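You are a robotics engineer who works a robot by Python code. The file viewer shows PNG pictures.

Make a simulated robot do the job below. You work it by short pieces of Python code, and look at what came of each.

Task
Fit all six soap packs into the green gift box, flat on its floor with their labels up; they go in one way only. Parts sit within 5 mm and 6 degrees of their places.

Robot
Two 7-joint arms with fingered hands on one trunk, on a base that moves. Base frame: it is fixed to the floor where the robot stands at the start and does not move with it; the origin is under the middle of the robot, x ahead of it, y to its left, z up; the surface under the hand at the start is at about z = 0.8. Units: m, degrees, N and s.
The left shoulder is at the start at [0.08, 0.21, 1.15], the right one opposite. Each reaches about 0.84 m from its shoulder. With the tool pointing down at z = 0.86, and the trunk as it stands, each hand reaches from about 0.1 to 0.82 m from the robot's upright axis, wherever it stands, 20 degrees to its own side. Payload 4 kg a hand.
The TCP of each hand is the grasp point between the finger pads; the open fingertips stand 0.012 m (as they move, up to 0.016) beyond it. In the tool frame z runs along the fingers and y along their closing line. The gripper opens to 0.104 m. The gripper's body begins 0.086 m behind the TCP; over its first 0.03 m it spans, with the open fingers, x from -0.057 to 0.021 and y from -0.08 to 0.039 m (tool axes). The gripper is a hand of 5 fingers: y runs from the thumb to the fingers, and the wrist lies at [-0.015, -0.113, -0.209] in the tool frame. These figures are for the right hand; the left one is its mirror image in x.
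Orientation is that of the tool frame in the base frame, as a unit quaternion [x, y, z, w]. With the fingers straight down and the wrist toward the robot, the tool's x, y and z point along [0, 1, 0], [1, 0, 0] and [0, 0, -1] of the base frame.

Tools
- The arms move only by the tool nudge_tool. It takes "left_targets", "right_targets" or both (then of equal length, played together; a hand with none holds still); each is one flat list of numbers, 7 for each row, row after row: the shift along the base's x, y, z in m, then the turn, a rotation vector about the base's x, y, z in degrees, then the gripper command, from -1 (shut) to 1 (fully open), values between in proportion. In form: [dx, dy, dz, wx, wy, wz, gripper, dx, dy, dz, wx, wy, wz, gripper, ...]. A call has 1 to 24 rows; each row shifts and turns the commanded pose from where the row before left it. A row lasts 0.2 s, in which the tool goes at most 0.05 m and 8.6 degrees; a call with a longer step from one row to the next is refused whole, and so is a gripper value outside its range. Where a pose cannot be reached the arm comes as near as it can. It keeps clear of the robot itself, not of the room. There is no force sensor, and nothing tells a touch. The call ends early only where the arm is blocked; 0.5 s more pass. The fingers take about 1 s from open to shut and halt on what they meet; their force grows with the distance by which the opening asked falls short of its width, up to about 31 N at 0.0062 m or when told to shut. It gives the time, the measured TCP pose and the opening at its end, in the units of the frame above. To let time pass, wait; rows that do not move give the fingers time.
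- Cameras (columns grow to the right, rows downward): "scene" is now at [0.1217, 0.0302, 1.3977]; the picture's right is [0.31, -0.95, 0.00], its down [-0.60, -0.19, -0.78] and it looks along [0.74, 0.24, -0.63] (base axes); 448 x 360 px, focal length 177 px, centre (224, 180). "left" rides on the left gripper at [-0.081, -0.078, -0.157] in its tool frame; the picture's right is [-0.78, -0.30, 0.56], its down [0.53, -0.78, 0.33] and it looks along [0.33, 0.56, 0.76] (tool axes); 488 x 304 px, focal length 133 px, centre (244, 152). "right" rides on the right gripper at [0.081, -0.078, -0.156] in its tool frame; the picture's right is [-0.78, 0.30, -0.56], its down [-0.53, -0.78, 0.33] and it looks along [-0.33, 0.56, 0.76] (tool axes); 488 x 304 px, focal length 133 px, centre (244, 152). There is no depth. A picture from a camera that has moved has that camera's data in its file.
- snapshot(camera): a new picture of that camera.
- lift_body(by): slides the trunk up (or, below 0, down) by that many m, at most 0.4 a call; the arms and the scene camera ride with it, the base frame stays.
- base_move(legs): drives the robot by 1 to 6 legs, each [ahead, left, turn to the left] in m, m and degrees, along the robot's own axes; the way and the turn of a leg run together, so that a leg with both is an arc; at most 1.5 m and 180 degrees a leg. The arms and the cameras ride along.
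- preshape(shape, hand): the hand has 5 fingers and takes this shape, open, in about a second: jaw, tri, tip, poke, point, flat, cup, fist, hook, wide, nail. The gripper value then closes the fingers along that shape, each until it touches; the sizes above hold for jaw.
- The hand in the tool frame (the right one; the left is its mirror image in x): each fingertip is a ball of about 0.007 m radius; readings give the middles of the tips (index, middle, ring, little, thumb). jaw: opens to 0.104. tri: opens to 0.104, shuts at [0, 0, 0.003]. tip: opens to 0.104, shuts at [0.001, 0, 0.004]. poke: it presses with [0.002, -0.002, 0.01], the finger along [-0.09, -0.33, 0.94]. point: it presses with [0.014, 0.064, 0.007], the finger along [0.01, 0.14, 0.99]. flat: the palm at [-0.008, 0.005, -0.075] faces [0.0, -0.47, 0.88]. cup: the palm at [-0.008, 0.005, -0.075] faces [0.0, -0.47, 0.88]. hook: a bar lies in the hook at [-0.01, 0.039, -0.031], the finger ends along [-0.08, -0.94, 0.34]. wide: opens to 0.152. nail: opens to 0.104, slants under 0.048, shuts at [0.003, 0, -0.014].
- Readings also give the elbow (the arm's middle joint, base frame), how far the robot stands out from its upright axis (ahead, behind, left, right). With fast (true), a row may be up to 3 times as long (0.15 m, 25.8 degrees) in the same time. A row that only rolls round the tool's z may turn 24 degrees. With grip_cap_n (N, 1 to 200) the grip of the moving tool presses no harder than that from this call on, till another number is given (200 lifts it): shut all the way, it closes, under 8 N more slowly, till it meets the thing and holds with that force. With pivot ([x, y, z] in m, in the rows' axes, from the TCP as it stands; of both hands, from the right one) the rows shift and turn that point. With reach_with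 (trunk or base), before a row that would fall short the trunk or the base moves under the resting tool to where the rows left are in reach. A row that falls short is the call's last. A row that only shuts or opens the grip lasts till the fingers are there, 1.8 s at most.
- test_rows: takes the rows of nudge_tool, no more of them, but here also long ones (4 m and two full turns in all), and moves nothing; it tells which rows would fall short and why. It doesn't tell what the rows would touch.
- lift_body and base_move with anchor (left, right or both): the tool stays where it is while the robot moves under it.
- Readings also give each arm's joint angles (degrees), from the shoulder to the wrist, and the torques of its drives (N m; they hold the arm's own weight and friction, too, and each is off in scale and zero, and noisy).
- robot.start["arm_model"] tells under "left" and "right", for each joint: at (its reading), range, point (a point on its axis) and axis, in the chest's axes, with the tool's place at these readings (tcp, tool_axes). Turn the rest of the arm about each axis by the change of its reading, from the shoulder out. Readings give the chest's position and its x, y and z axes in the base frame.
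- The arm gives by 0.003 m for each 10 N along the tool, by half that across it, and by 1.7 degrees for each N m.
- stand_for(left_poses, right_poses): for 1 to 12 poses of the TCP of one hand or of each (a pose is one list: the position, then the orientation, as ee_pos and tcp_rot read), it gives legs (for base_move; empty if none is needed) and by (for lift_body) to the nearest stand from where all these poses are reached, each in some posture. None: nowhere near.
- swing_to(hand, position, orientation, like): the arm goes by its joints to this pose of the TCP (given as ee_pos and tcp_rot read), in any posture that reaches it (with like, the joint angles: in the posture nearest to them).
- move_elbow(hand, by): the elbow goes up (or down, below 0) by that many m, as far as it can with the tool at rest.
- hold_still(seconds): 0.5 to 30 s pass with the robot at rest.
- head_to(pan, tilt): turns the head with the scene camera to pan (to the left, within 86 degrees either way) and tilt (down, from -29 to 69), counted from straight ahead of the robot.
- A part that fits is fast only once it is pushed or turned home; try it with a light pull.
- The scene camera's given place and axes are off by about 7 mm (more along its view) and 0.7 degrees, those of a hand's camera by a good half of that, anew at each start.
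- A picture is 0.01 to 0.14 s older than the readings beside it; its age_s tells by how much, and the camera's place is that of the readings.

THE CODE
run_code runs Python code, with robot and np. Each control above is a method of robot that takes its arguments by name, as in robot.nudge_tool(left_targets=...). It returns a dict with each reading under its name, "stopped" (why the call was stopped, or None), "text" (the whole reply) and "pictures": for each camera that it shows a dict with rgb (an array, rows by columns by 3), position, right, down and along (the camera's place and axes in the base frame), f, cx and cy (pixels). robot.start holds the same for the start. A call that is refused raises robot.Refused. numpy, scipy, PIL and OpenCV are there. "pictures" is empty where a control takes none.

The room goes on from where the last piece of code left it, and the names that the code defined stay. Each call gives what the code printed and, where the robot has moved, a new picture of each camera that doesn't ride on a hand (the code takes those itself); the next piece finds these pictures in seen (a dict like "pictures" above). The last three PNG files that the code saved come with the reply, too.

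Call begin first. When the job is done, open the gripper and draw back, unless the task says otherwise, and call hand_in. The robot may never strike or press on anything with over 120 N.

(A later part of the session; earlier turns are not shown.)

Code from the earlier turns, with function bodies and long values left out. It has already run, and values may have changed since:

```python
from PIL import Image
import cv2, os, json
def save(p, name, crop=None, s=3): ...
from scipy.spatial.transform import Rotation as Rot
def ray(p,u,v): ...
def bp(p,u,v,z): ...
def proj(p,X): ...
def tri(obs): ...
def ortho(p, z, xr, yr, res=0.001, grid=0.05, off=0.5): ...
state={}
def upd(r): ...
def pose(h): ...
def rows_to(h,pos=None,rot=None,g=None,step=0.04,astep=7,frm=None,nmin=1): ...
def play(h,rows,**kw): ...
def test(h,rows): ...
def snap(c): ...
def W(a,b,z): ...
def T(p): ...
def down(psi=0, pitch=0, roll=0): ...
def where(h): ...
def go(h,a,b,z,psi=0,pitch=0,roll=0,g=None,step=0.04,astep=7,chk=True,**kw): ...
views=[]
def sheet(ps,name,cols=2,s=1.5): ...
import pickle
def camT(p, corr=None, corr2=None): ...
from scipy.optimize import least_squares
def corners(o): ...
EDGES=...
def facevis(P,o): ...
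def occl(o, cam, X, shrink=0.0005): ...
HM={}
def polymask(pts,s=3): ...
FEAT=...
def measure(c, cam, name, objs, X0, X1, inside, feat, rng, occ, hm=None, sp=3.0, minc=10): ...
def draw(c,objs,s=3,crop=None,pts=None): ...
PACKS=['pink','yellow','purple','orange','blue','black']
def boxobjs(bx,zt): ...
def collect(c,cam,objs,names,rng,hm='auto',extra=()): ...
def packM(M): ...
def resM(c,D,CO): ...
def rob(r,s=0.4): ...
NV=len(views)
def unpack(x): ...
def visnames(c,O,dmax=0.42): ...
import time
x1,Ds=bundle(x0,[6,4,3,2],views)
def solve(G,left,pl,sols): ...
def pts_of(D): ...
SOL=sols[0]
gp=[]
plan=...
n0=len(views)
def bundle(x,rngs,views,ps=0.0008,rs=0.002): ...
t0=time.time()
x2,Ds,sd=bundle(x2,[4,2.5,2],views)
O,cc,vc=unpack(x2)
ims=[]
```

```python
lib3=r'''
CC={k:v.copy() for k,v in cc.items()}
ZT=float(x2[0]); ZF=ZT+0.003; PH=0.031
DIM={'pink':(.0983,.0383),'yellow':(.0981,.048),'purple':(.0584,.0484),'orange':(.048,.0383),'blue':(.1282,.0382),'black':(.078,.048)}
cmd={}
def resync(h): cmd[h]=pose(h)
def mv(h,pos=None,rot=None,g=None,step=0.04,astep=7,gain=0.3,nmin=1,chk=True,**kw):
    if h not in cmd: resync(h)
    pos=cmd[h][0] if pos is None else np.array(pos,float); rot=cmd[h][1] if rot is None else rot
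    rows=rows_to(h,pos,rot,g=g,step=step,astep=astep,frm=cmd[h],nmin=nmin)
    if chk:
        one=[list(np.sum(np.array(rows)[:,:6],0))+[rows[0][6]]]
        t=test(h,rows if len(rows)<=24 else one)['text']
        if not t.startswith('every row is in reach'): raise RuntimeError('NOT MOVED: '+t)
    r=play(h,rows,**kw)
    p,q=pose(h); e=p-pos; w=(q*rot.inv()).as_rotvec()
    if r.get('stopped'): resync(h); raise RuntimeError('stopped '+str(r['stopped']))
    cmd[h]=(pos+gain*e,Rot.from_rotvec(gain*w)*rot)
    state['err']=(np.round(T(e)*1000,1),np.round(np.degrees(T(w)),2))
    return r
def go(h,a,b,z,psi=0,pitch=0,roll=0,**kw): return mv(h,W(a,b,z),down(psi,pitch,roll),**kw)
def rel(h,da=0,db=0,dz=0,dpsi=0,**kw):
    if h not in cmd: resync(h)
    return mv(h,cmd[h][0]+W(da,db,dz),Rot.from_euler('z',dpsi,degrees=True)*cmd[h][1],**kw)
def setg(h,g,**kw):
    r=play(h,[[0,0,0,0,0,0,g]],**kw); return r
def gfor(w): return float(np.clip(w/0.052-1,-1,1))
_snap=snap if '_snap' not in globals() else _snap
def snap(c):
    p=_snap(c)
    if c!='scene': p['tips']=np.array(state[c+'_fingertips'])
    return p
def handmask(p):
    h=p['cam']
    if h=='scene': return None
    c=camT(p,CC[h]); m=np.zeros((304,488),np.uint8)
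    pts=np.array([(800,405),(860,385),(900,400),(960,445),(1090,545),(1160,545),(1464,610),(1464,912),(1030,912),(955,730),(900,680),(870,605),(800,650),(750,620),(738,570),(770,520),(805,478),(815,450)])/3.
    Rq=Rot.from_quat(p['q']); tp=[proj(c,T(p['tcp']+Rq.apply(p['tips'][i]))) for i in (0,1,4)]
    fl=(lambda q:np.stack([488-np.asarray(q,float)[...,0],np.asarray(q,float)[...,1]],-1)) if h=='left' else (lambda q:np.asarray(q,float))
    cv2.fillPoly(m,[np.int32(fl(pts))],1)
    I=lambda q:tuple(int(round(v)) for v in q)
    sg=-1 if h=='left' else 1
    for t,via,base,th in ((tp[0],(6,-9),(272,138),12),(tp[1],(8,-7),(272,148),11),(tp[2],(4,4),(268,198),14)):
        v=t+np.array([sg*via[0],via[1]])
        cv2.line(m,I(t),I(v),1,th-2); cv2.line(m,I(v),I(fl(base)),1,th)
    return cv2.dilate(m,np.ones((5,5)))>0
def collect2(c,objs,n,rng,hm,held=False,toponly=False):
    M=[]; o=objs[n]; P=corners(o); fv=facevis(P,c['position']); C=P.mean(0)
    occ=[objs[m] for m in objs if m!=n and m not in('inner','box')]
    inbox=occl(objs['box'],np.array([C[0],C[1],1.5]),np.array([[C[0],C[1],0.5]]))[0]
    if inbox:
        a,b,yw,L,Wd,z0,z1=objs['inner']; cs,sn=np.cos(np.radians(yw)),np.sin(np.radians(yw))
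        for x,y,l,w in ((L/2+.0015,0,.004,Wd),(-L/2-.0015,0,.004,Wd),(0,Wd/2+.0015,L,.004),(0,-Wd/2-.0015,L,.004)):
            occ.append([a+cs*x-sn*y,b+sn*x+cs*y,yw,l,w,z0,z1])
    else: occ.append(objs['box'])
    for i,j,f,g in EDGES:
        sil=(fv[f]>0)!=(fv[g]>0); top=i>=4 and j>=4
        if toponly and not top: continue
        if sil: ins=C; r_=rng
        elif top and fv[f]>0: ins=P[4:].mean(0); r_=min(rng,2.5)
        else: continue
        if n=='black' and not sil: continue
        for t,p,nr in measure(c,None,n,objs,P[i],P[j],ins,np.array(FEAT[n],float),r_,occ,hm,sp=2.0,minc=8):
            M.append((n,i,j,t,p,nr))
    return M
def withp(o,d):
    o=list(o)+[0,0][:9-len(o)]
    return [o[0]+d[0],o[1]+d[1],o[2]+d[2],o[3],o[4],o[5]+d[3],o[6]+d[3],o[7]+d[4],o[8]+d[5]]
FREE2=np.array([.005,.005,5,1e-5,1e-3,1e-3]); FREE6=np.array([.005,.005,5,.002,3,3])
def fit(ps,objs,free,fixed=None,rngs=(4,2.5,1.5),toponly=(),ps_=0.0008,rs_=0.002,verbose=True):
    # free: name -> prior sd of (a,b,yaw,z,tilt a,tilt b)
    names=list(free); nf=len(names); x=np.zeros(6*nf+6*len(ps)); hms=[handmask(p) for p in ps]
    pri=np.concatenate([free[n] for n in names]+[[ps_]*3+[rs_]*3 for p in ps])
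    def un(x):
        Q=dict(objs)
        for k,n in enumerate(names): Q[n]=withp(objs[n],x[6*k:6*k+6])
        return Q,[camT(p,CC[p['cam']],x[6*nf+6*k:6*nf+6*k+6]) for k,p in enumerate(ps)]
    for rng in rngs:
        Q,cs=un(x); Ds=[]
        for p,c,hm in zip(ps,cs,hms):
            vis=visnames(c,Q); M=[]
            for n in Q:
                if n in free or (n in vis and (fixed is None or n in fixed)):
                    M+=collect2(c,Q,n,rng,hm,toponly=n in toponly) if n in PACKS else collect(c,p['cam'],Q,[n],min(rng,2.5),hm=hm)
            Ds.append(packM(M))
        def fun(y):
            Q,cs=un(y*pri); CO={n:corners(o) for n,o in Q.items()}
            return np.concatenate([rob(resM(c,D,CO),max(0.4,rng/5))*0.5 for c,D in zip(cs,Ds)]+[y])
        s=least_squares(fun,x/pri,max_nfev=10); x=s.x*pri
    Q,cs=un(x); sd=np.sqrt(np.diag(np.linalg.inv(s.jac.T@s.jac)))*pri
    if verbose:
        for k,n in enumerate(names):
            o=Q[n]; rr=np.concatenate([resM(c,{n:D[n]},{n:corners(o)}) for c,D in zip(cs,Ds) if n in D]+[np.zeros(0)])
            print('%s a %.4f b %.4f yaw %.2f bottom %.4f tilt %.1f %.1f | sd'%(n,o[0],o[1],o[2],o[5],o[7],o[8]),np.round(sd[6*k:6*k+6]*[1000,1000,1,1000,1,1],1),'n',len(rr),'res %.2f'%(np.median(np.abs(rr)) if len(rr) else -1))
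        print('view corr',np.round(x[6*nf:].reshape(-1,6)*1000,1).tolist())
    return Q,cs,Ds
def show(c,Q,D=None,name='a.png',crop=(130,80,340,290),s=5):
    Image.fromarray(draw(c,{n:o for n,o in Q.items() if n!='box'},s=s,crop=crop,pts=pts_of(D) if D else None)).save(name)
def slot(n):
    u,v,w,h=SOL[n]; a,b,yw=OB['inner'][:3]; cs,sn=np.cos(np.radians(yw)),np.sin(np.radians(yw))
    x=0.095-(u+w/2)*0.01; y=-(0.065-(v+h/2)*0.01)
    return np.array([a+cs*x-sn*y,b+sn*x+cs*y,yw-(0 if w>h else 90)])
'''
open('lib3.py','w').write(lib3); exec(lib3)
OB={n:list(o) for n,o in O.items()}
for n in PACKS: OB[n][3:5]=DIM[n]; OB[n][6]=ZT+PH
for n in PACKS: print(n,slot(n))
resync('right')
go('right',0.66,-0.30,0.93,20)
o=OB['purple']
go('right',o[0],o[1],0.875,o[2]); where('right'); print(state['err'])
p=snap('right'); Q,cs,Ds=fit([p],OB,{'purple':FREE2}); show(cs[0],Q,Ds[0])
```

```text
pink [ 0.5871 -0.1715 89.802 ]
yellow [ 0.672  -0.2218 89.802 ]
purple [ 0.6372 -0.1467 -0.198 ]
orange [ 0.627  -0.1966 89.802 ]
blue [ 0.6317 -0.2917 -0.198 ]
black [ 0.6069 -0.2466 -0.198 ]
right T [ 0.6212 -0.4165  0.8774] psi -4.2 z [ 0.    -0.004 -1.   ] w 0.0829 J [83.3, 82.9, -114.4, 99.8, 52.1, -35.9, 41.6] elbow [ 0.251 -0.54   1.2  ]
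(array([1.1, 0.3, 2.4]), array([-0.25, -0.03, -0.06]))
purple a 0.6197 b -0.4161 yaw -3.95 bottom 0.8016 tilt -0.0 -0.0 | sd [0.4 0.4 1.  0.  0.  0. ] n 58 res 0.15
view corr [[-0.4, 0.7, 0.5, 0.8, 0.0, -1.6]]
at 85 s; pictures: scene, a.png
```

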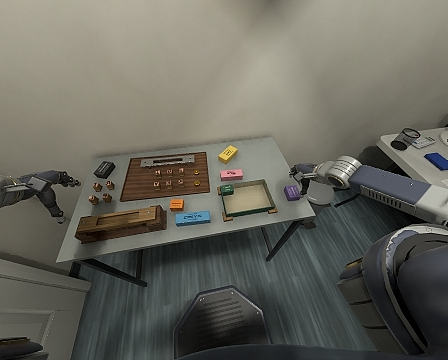

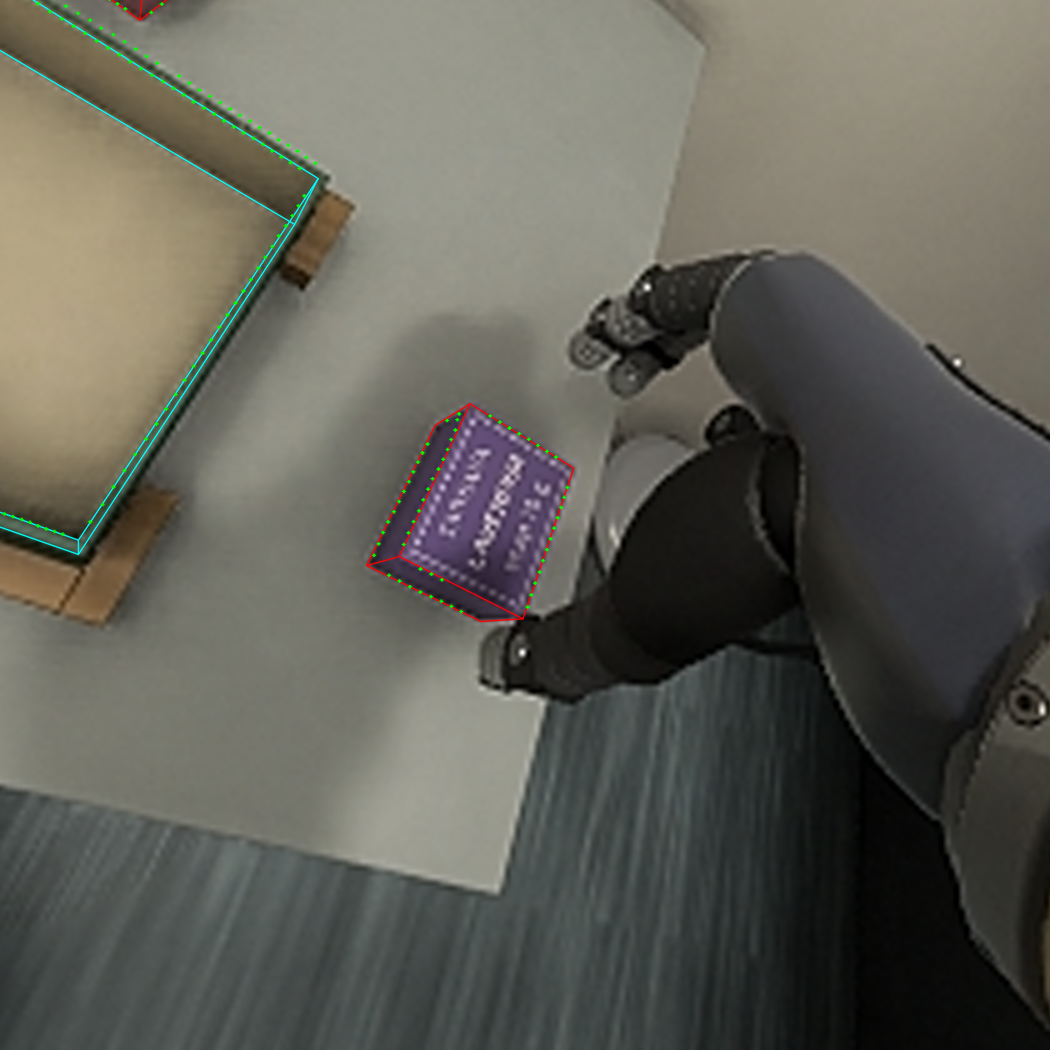

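```python
def tipsT(h):
    p,q=pose(h); return np.array([T(p+q.apply(state[h+'_fingertips'][i])) for i in (0,1,4)])
go('right',o[0],o[1],0.845,o[2],g=gfor(0.074),step=0.015); print(state['err'])
go('right',o[0],o[1],0.830,o[2],step=0.008); where('right'); print(state['err']); print(tipsT('right'))
p_a=snap('right')
setg('right',-1,grip_cap_n=8); where('right'); print(tipsT('right')); print(state['right_fingertips'])
p=snap('right'); Q,cs,Ds=fit([p],OB,{'purple':FREE2}); show(cs[0],Q,Ds[0])
save(p_a,'b.png',(190,110,300,250),6)
```

```text
(array([-0.3,  0.4,  2.1]), array([ 0.  ,  0.  , -0.06]))
right T [ 0.6193 -0.4166  0.8301] psi -4.2 z [ 0.  0. -1.] w 0.0741 J [83.2, 74.8, -117.8, 94.5, 44.2, -32.9, 42.2] elbow [ 0.248 -0.532  1.161]
(array([-0.7,  0.1,  0.1]), array([ 0.  ,  0.  , -0.06]))
[[ 0.6641 -0.4105  0.8261]
 [ 0.6624 -0.4292  0.8259]
 [ 0.5737 -0.4131  0.8271]]
right T [ 0.6193 -0.4167  0.8305] psi -4.2 z [ 0.  0. -1.] w 0.0553 J [83.3, 74.9, -117.8, 94.6, 44.1, -32.9, 42.2] elbow [ 0.248 -0.532  1.161]
[[ 0.6539 -0.4111  0.8267]
 [ 0.6525 -0.4275  0.8262]
 [ 0.5831 -0.4137  0.8283]]
[[0.0082, 0.0341, 0.0038], [-0.0083, 0.0339, 0.0043], [-0.0256, -0.0066, -0.0567], [-0.0358, -0.0085, -0.0633], [0.0004, -0.0363, 0.0022]]
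purple a 0.6164 b -0.4157 yaw -4.70 bottom 0.8016 tilt -0.0 -0.0 | sd [0.4 0.4 1.  0.  0.  0. ] n 41 res 0.26
view corr [[0.9, 0.8, 0.3, 2.6, 1.5, 0.5]]
at 89 s; pictures: scene, a.png, b.png
```

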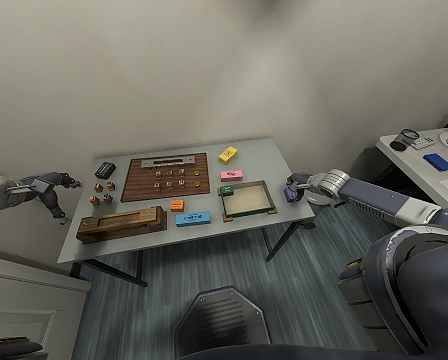

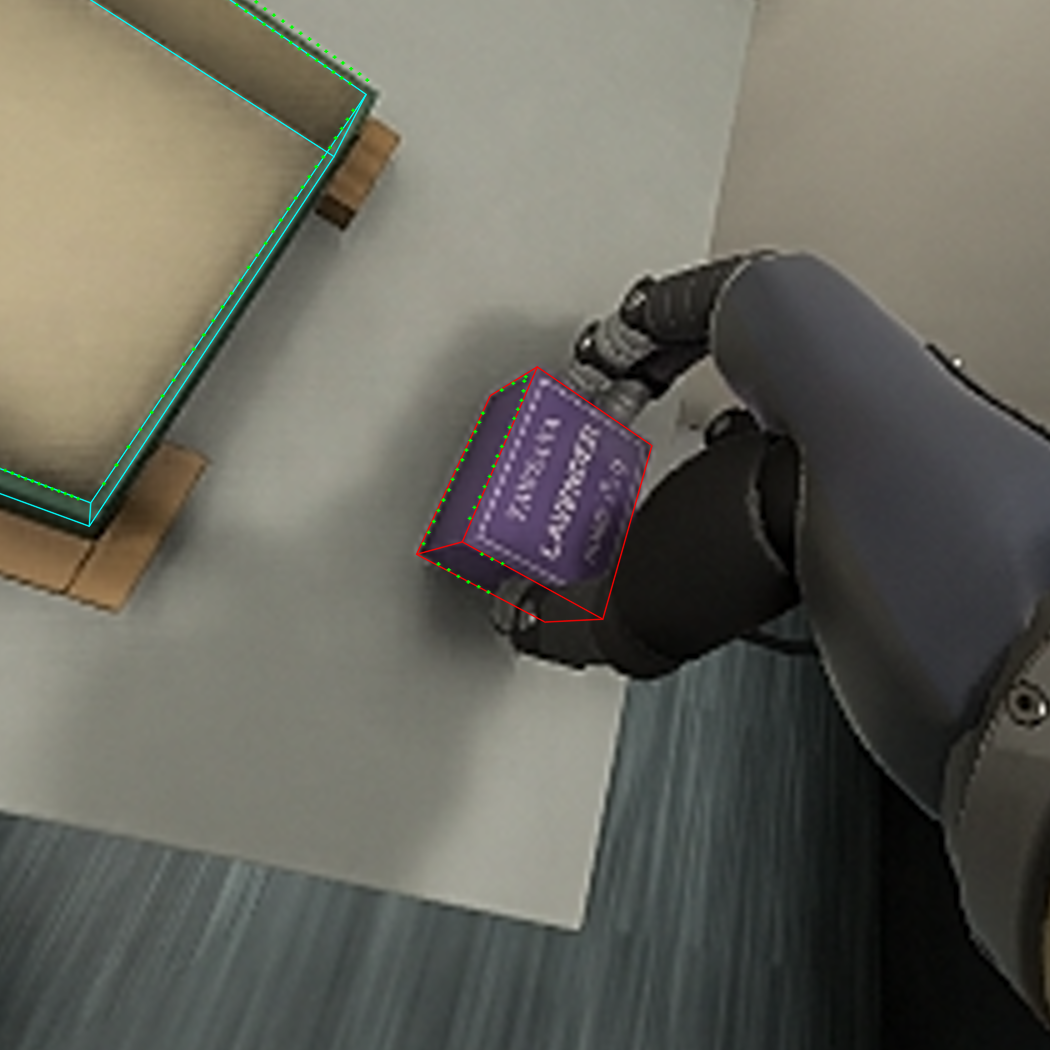

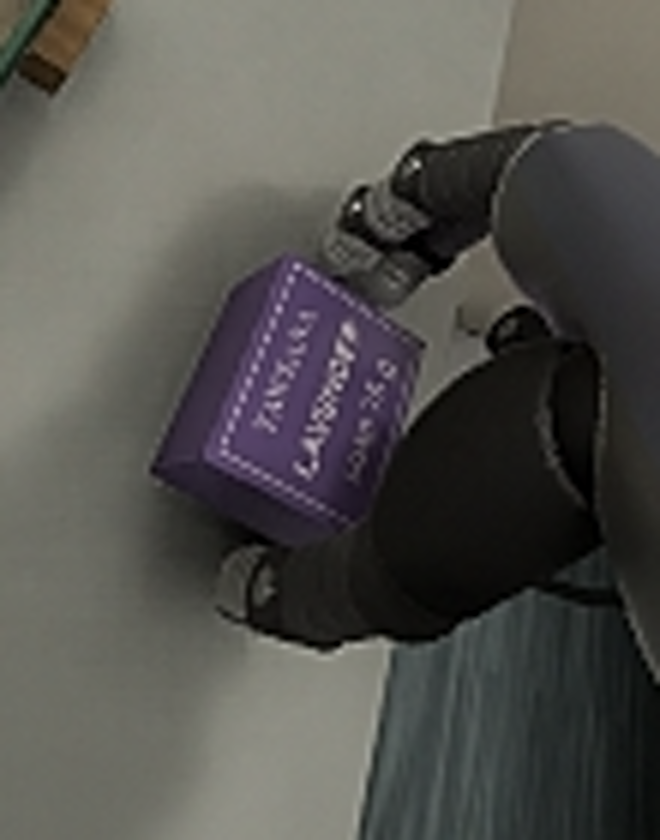

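```python
src=lib3[lib3.index('def handmask'):lib3.index('def collect2')]
src=src.replace("for t,via,base,th in ((tp[0],(6,-9),(272,138),12),(tp[1],(8,-7),(272,148),11),(tp[2],(4,4),(268,198),14)):","for t,via,base,th in ((tp[0],(6,-9),(272,138),12),(tp[1],(8,-7),(272,148),11),(tp[2],(4,4),(268,198),14))[2 if p.get('held') else 0:]:")
exec(src)
p['held']=True
Q,cs,Ds=fit([p],OB,{'purple':FREE2}); 
def inhand(c,p,o):
    # pose of pack relative to the camera (corrected)
    Rc=Rot.from_matrix(np.stack([c['right'],c['down'],c['along']],1)); o=withp(o,np.zeros(6))
    Ro=Rot.from_rotvec(np.radians([o[7],o[8],0]))*Rot.from_euler('z',o[2],degrees=True); C=np.array([o[0],o[1],(o[5]+o[6])/2])
    return Rc.inv().apply(C-c['position']),Rc.inv()*Ro
def fromhand(c,ih,n):
    Rc=Rot.from_matrix(np.stack([c['right'],c['down'],c['along']],1)); C=c['position']+Rc.apply(ih[0]); Ro=Rc*ih[1]
    z=Ro.apply([0,0,1]); ax=np.cross([0,0,1],z); tl=Rot.from_rotvec(ax/max(np.linalg.norm(ax),1e-9)*np.arcsin(np.linalg.norm(ax)))
    yw=np.degrees((tl.inv()*Ro).as_rotvec()[2]); t=np.degrees(tl.as_rotvec())
    return [C[0],C[1],yw,DIM[n][0],DIM[n][1],C[2]-PH/2,C[2]+PH/2,t[0],t[1]]
IH=inhand(cs[0],p,Q['purple']); p_g=p
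rel('right',dz=0.015,step=0.008); rel('right',dz=0.04,step=0.02); where('right')
p=snap('right'); p['held']=True
OB['purple']=fromhand(camT(p,CC['right']),IH,'purple'); print(np.array(OB['purple']))
Q,cs,Ds=fit([p],OB,{'purple':FREE6}); show(cs[0],Q,Ds[0])
sheet([p_g['rgb'][130:230,200:280],p['rgb'][130:230,200:280]],'b.png',s=8)
```

```text
purple a 0.6164 b -0.4157 yaw -4.76 bottom 0.8016 tilt -0.0 -0.0 | sd [0.4 0.4 1.  0.  0.  0. ] n 50 res 0.25
view corr [[0.9, 0.8, 0.3, 2.6, 1.4, 0.5]]
right T [ 0.6197 -0.4159  0.8858] psi -4.2 z [ 0.  0. -1.] w 0.0536 J [83.5, 83.8, -114.4, 100.4, 52.8, -35.8, 41.8] elbow [ 0.253 -0.539  1.208]
[ 0.6175 -0.4155 -4.7016  0.0584  0.0484  0.8561  0.8871 -0.0069  0.0271]
purple a 0.6178 b -0.4156 yaw -4.12 bottom 0.8560 tilt -0.9 -0.8 | sd [0.7 0.6 1.  1.4 1.  1.4] n 39 res 0.06
view corr [[0.0, 0.2, -0.1, 1.0, 1.0, 0.7]]
at 91 s; pictures: scene, a.png, b.png
```

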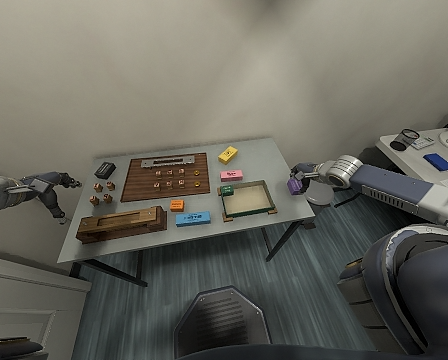

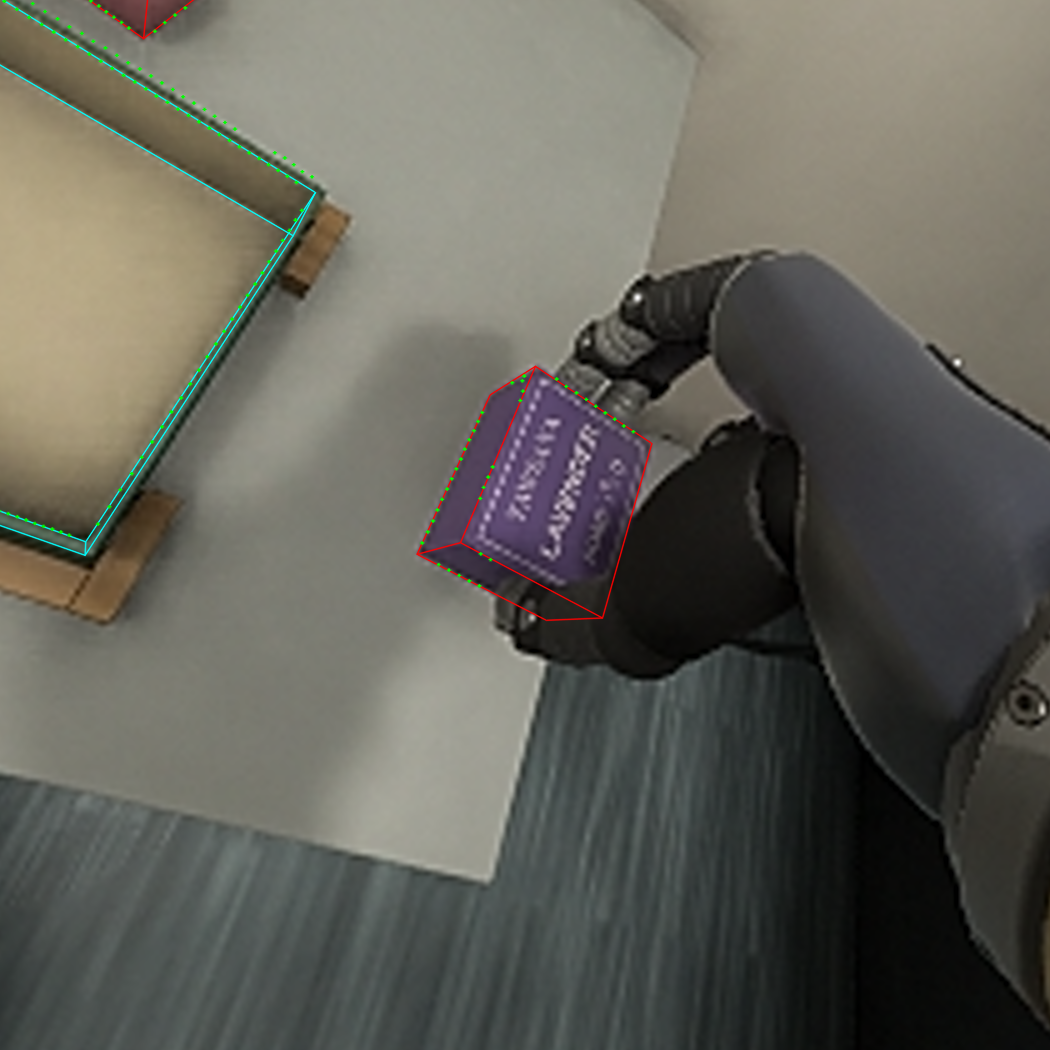

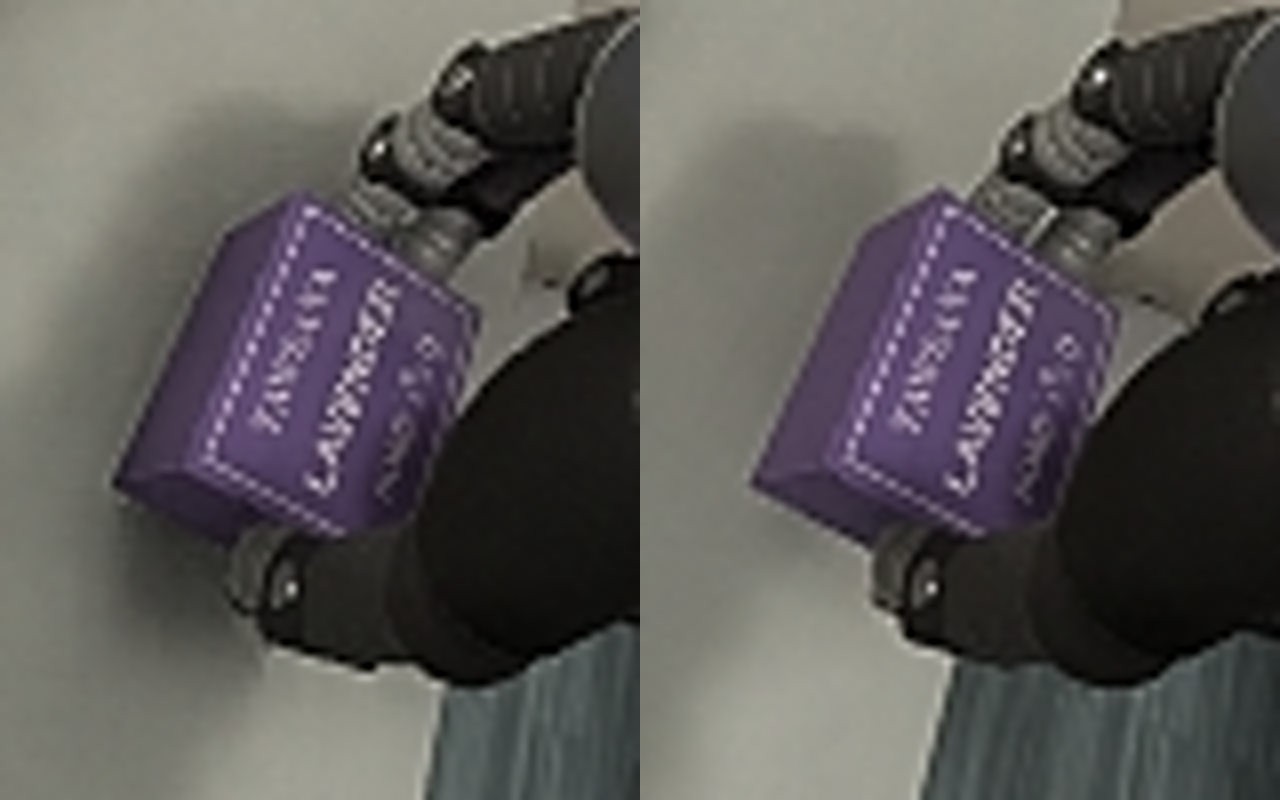

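```python
HELD={}
def look(n,h='right',prior=None,crop=(110,80,340,290),extra={},showit=True,name='a.png'):
    p=snap(h); p['held']=True
    OB[n]=fromhand(camT(p,CC[h]),HELD['ih'],n)
    Q,cs,Ds=fit([p],OB,{n:np.array([.002,.002,2,.001,1.5,1.5]) if prior is None else prior,**extra})
    HELD['ih']=inhand(cs[0],p,Q[n]); HELD['o']=Q[n]; HELD['cmd']=cmd[h]; HELD['p']=p; OB[n]=Q[n]
    tz=tipsT(h)[:,2]-0.007
    print('tip bottoms',np.round(tz,4),'width',state[h+'_gripper_width'],'slot',slot(n))
    if showit: show(cs[0],Q,Ds[0],crop=crop,name=name)
    return Q,cs,Ds
def aim(n,a,b,yaw,zb,h='right',**kw):
    # move so that the held pack gets to (a,b,yaw) with its bottom at zb
    o=HELD['o']; p0,r0_=HELD['cmd']; dy=(yaw-o[2]+180)%360-180
    Rz=Rot.from_euler('z',dy,degrees=True); off=T(p0)-np.array([o[0],o[1],o[5]])
    tgt=np.array([a,b,zb])+Rz.apply(off)
    return mv(h,W(*tgt),Rz*r0_,gain=0,**kw)
HELD.update(ih=inhand(cs[0],p,Q['purple']),o=Q['purple'],cmd=cmd['right'])
s=slot('purple')
aim('purple',s[0]-0.002,s[1]-0.003,s[2],0.862,step=0.025); print(state['err'])
aim('purple',s[0]-0.002,s[1]-0.003,s[2],0.843,step=0.01); print(state['err'])
Q,cs,Ds=look('purple'); where('right')
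```

```text
(array([ 0.9, -0.5, -0.6]), array([ 0.  ,  0.  , -0.34]))
(array([ 0.8,  0.1, -1.2]), array([ 0.  ,  0.  , -0.34]))
purple a 0.6356 b -0.1493 yaw -0.68 bottom 0.8432 tilt -0.3 -0.6 | sd [0.5 0.4 0.8 0.9 0.8 1. ] n 44 res 0.07
view corr [[-0.9, -1.2, 1.2, 2.2, 1.5, -0.5]]
tip bottoms [0.8598 0.8597 0.8618] width 0.0536 slot [ 0.6372 -0.1467 -0.198 ]
right T [ 0.6382 -0.1502  0.871 ] psi -0.6 z [ 0.  0. -1.] w 0.0536 J [44.1, 66.0, -105.6, 105.3, 26.4, -70.2, 75.8] elbow [ 0.418 -0.447  1.11 ]
at 94 s; pictures: scene, a.png
```

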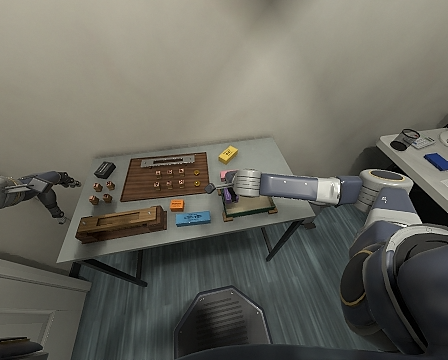

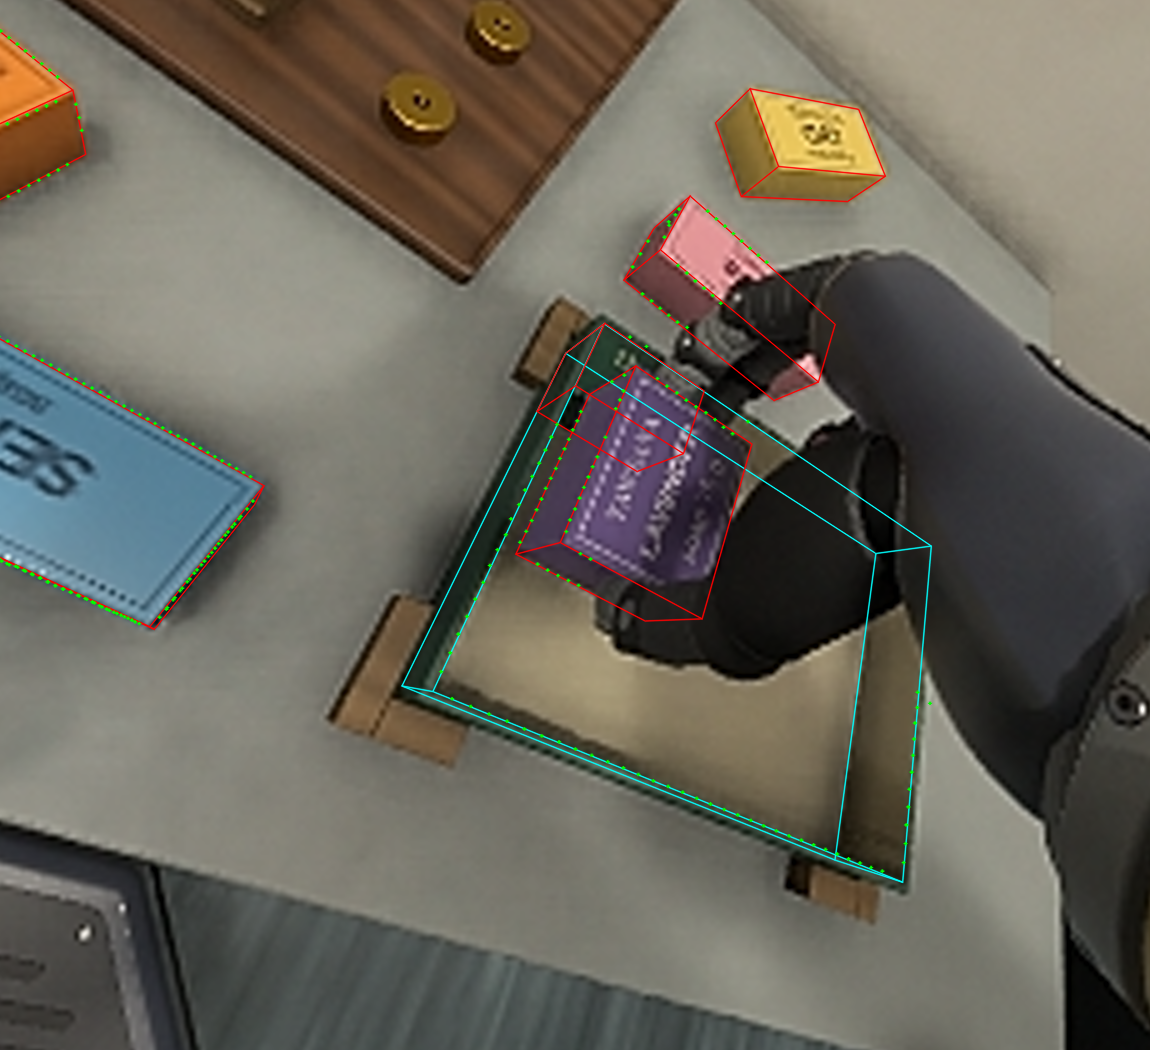

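```python
aim('purple',s[0]-0.002,s[1]-0.003,s[2],0.8245,step=0.005); print(state['err'])
Q,cs,Ds=look('purple',showit=False)
aim('purple',s[0]+0.001,s[1]+0.0002,s[2],0.822,step=0.002); print(state['err'])
Q,cs,Ds=look('purple'); where('right')
save(HELD['p'],'b.png',(190,120,290,240),8)
```

```text
(array([-0.1, -0.3, -0. ]), array([ 0.03,  0.16, -0.32]))
purple a 0.6361 b -0.1494 yaw -0.14 bottom 0.8235 tilt -0.1 -0.7 | sd [0.5 0.7 1.  0.9 1.3 1. ] n 35 res 0.09
view corr [[1.0, 0.2, -0.6, 0.3, 1.1, -0.1]]
tip bottoms [0.8422 0.8421 0.8444] width 0.0529 slot [ 0.6372 -0.1467 -0.198 ]
(array([ 2.4, -0.1,  1.4]), array([-0.16,  0.03, -0.19]))
purple a 0.6378 b -0.1467 yaw 0.26 bottom 0.8237 tilt -0.1 -0.7 | sd [0.5 0.7 1.  0.9 1.3 1. ] n 36 res 0.12
view corr [[0.5, -0.0, 1.3, -0.4, 1.8, 1.0]]
tip bottoms [0.8422 0.8421 0.8442] width 0.0529 slot [ 0.6372 -0.1467 -0.198 ]
right T [ 0.6415 -0.1479  0.8534] psi -0.0 z [-0.    -0.003 -1.   ] w 0.0529 J [43.6, 64.3, -107.7, 102.7, 24.2, -67.8, 76.4] elbow [ 0.416 -0.441  1.104]
at 96 s; pictures: scene, a.png, b.png
```

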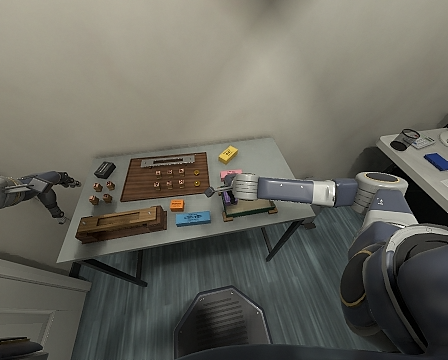

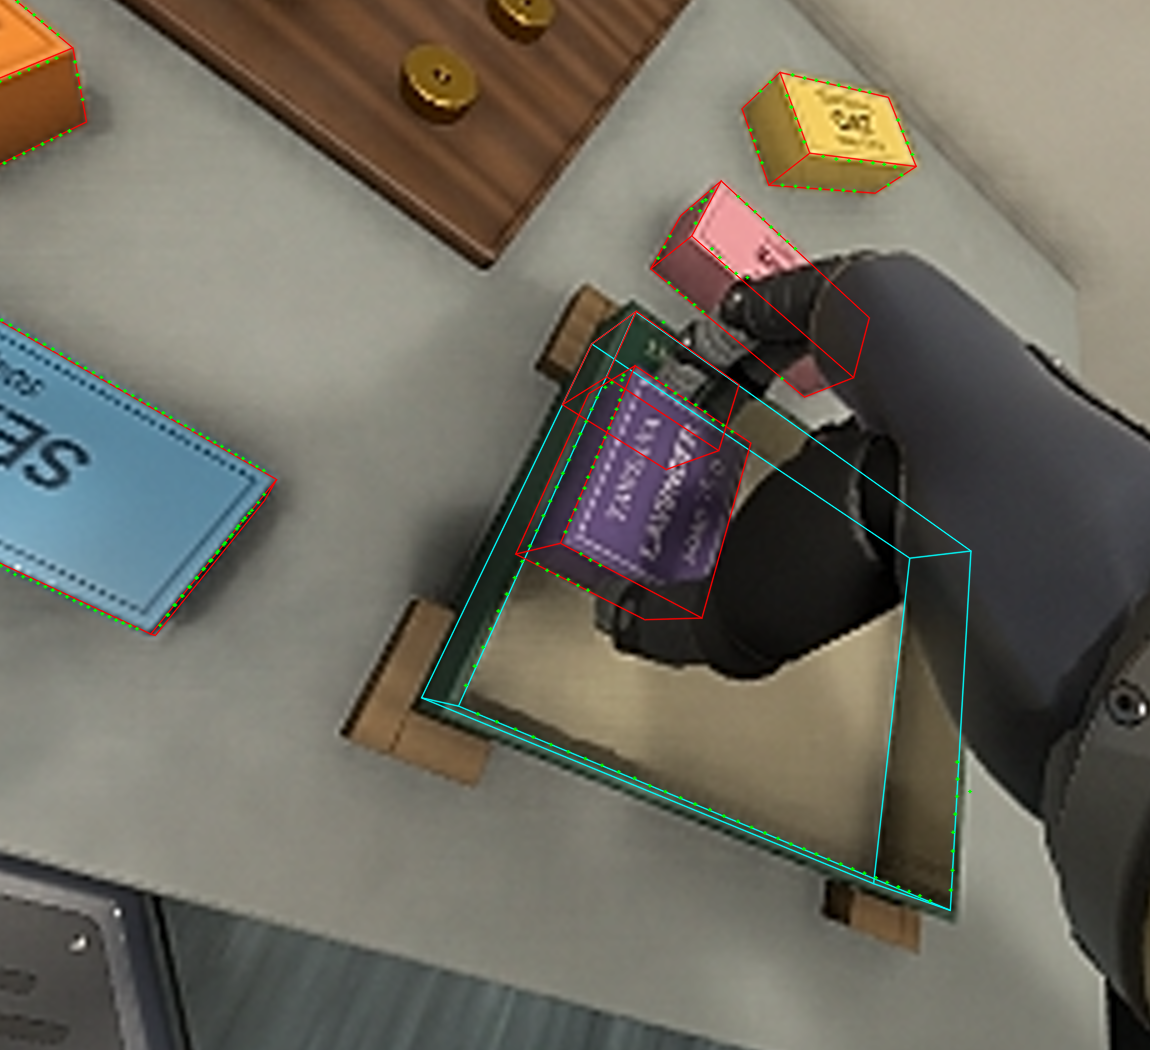

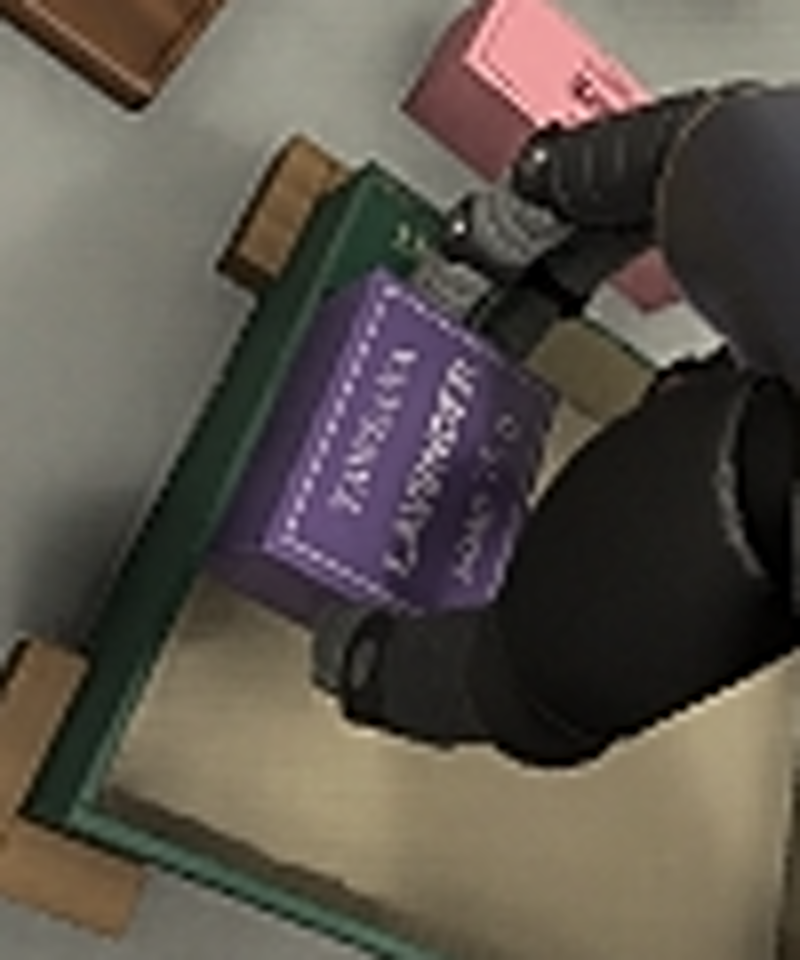

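```python
rel('right',dz=-0.003,gain=0); print(state['err'],tipsT('right')[:,2]-0.007)
setg('right',gfor(0.068)); print(state['right_gripper_width'])
p1=snap('right')
rel('right',dz=0.04,step=0.015)
rel('right',da=0.05,db=-0.07,dz=0.0)
p=snap('right')
s=slot('purple'); OB['purple']=[s[0],s[1],s[2],*DIM['purple'],ZF,ZF+PH]
Q,cs,Ds=fit([p],OB,{'purple':np.array([.004,.004,4,.002,1,1])}); show(cs[0],Q,Ds[0],crop=(60,80,300,290))
save(p1,'b.png',(190,120,290,240),8)
```

```text
(array([-0.4,  0.4,  0.4]), array([ 0.03,  0.16, -0.1 ])) [0.8381 0.838  0.8403]
0.0695
purple a 0.6369 b -0.1490 yaw 0.48 bottom 0.8079 tilt -0.0 -0.0 | sd [0.2 0.3 0.5 1.  1.  0.5] n 79 res 0.07
view corr [[0.9, 0.6, -0.7, 0.4, -0.9, -0.4]]
at 101 s; pictures: scene, a.png, b.png
```

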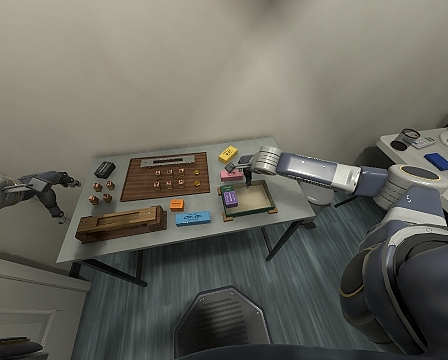

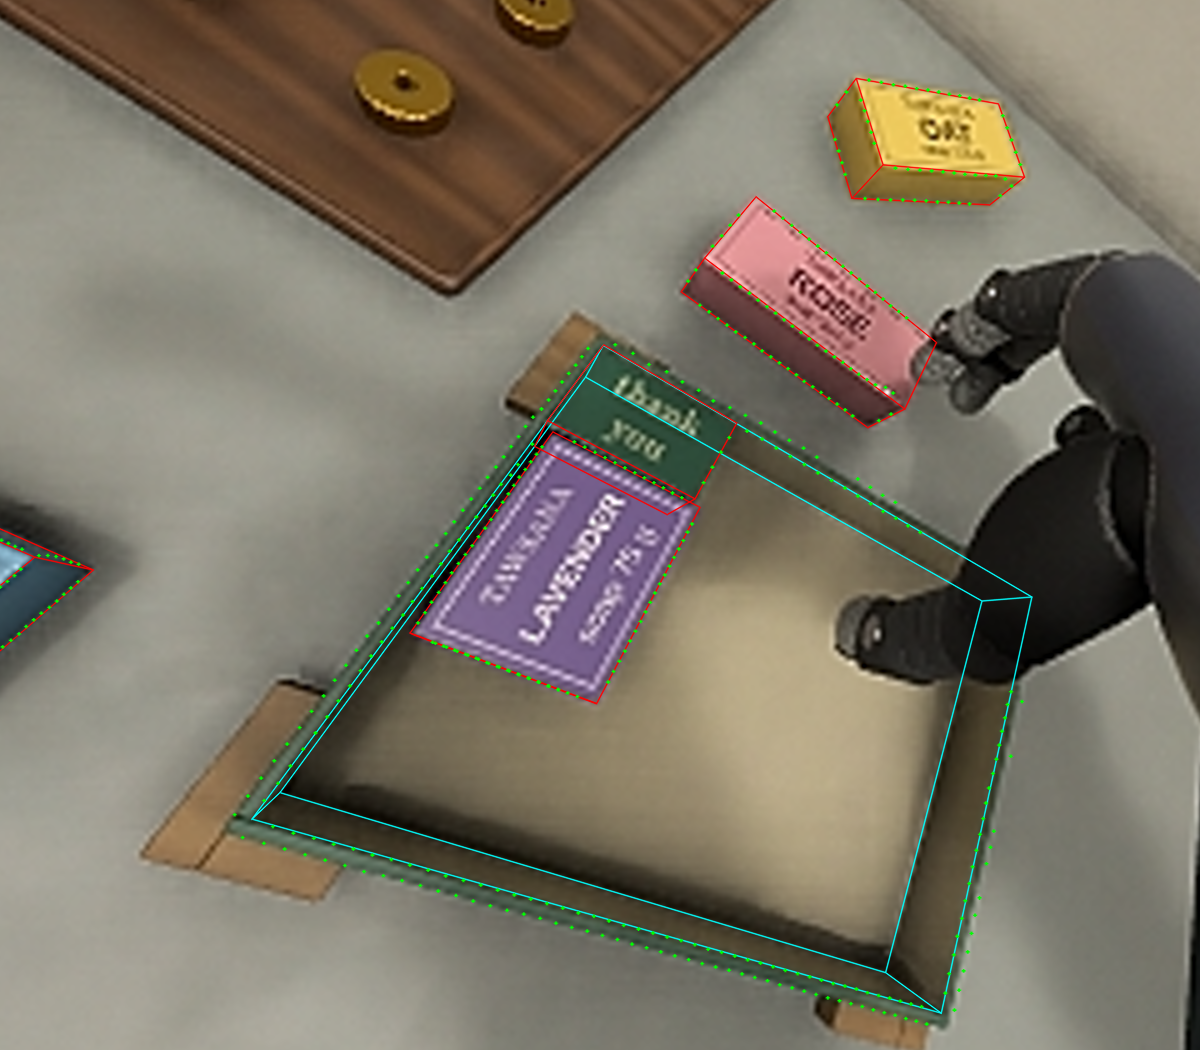

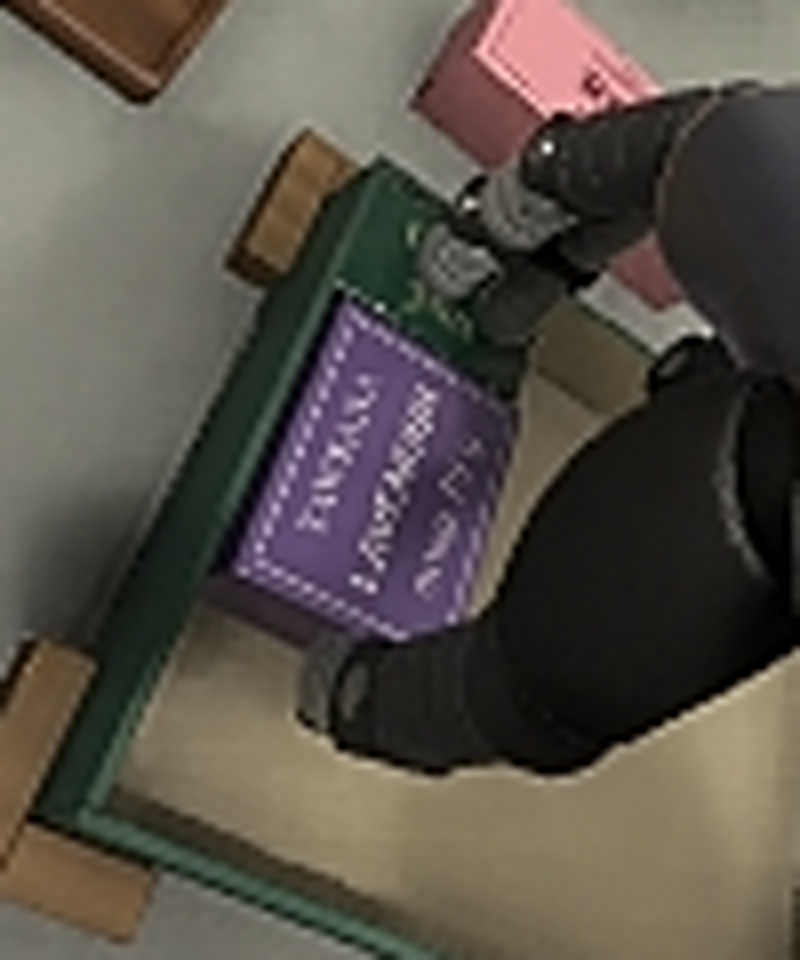

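```python
p1['held']=True
Q,cs,Ds=fit([p1,p],OB,{'purple':np.array([.004,.004,4,.003,.01,.01])})
OB['purple']=Q['purple']
setg('right',-0.8); print(state['right_fingertips'])
o=OB['purple']
edge=o[1]-o[4]/2
ti=np.array(state['right_fingertips'][0])
a_t=o[0]-ti[1]; b_t=edge-0.007-ti[0]-0.006
go('right',a_t,b_t,0.86,0,step=0.025)
go('right',a_t,b_t,0.830,0,step=0.01); print(tipsT('right'),state['err'])
p=snap('right'); Q,cs,Ds=fit([p],OB,{'purple':FREE2}); show(cs[0],Q,Ds[0],crop=(150,100,300,250),s=7)
```

```text
purple a 0.6369 b -0.1489 yaw 0.54 bottom 0.8063 tilt -0.0 -0.0 | sd [0.2 0.2 0.5 0.7 0.  0. ] n 112 res 0.16
view corr [[-0.4, -0.1, -0.2, 0.4, 1.0, -0.6], [0.8, 0.7, -0.6, 0.5, -0.8, -0.3]]
[[0.0081, 0.0066, 0.0027], [-0.0088, 0.0081, 0.0019], [-0.0245, -0.0074, -0.0588], [-0.0359, -0.0083, -0.0643], [0.0008, -0.0062, -0.0001]]
[[ 0.6414 -0.1877  0.8256]
 [ 0.6409 -0.205   0.8245]
 [ 0.6166 -0.1959  0.8257]] (array([-1.2, -1.8, -1.1]), array([-0.06, -0.32, -0.1 ]))
purple a 0.6365 b -0.1487 yaw 0.33 bottom 0.8063 tilt -0.0 -0.0 | sd [0.2 0.2 0.6 0.  0.  0. ] n 75 res 0.19
view corr [[1.5, 0.1, 0.6, -0.0, -1.9, -0.6]]
at 106 s; pictures: scene, a.png
```

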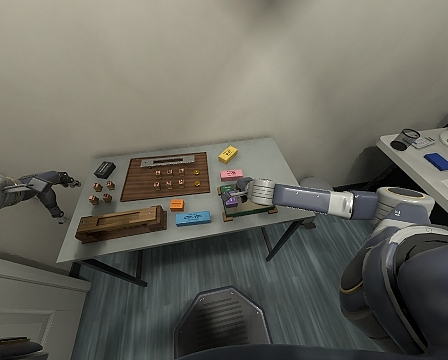

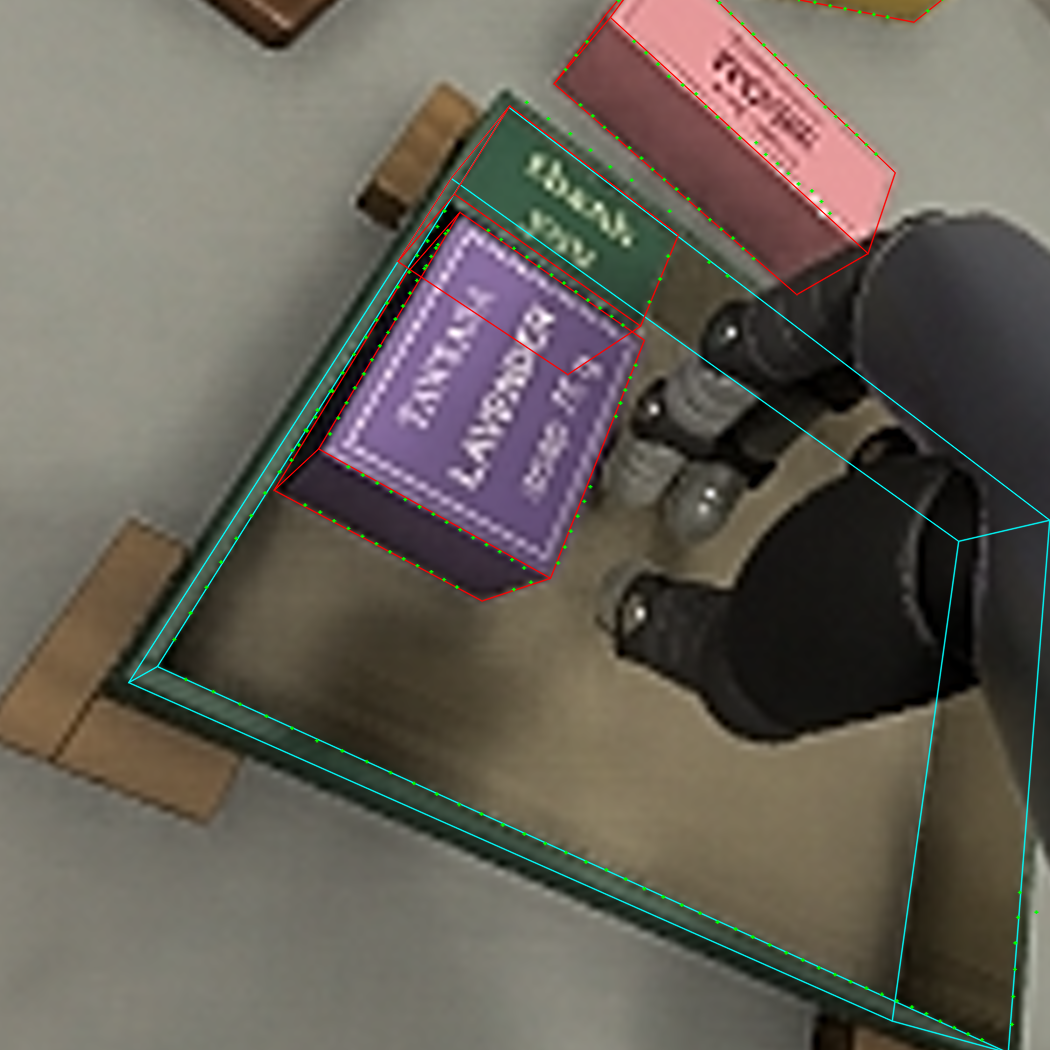

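```python
ZF=0.806
rel('right',da=-0.004,db=0.003,step=0.004,gain=0)
rel('right',db=0.007,step=0.002,gain=0); print(tipsT('right'),state['err'])
p=snap('right'); Q,cs,Ds=fit([p],OB,{'purple':FREE2}); show(cs[0],Q,Ds[0],crop=(150,100,300,250),s=7)
```

```text
[[ 0.6393 -0.1769  0.8264]
 [ 0.6388 -0.1942  0.8253]
 [ 0.6145 -0.1851  0.8265]] (array([ 1. , -0.5,  0. ]), array([-0.13, -0.29, -0.  ]))
purple a 0.6364 b -0.1453 yaw 1.20 bottom 0.8063 tilt -0.0 -0.0 | sd [0.2 0.3 0.7 0.  0.  0. ] n 57 res 0.20
view corr [[1.0, -0.7, -0.7, -1.5, -1.5, 0.9]]
at 107 s; pictures: scene, a.png
```

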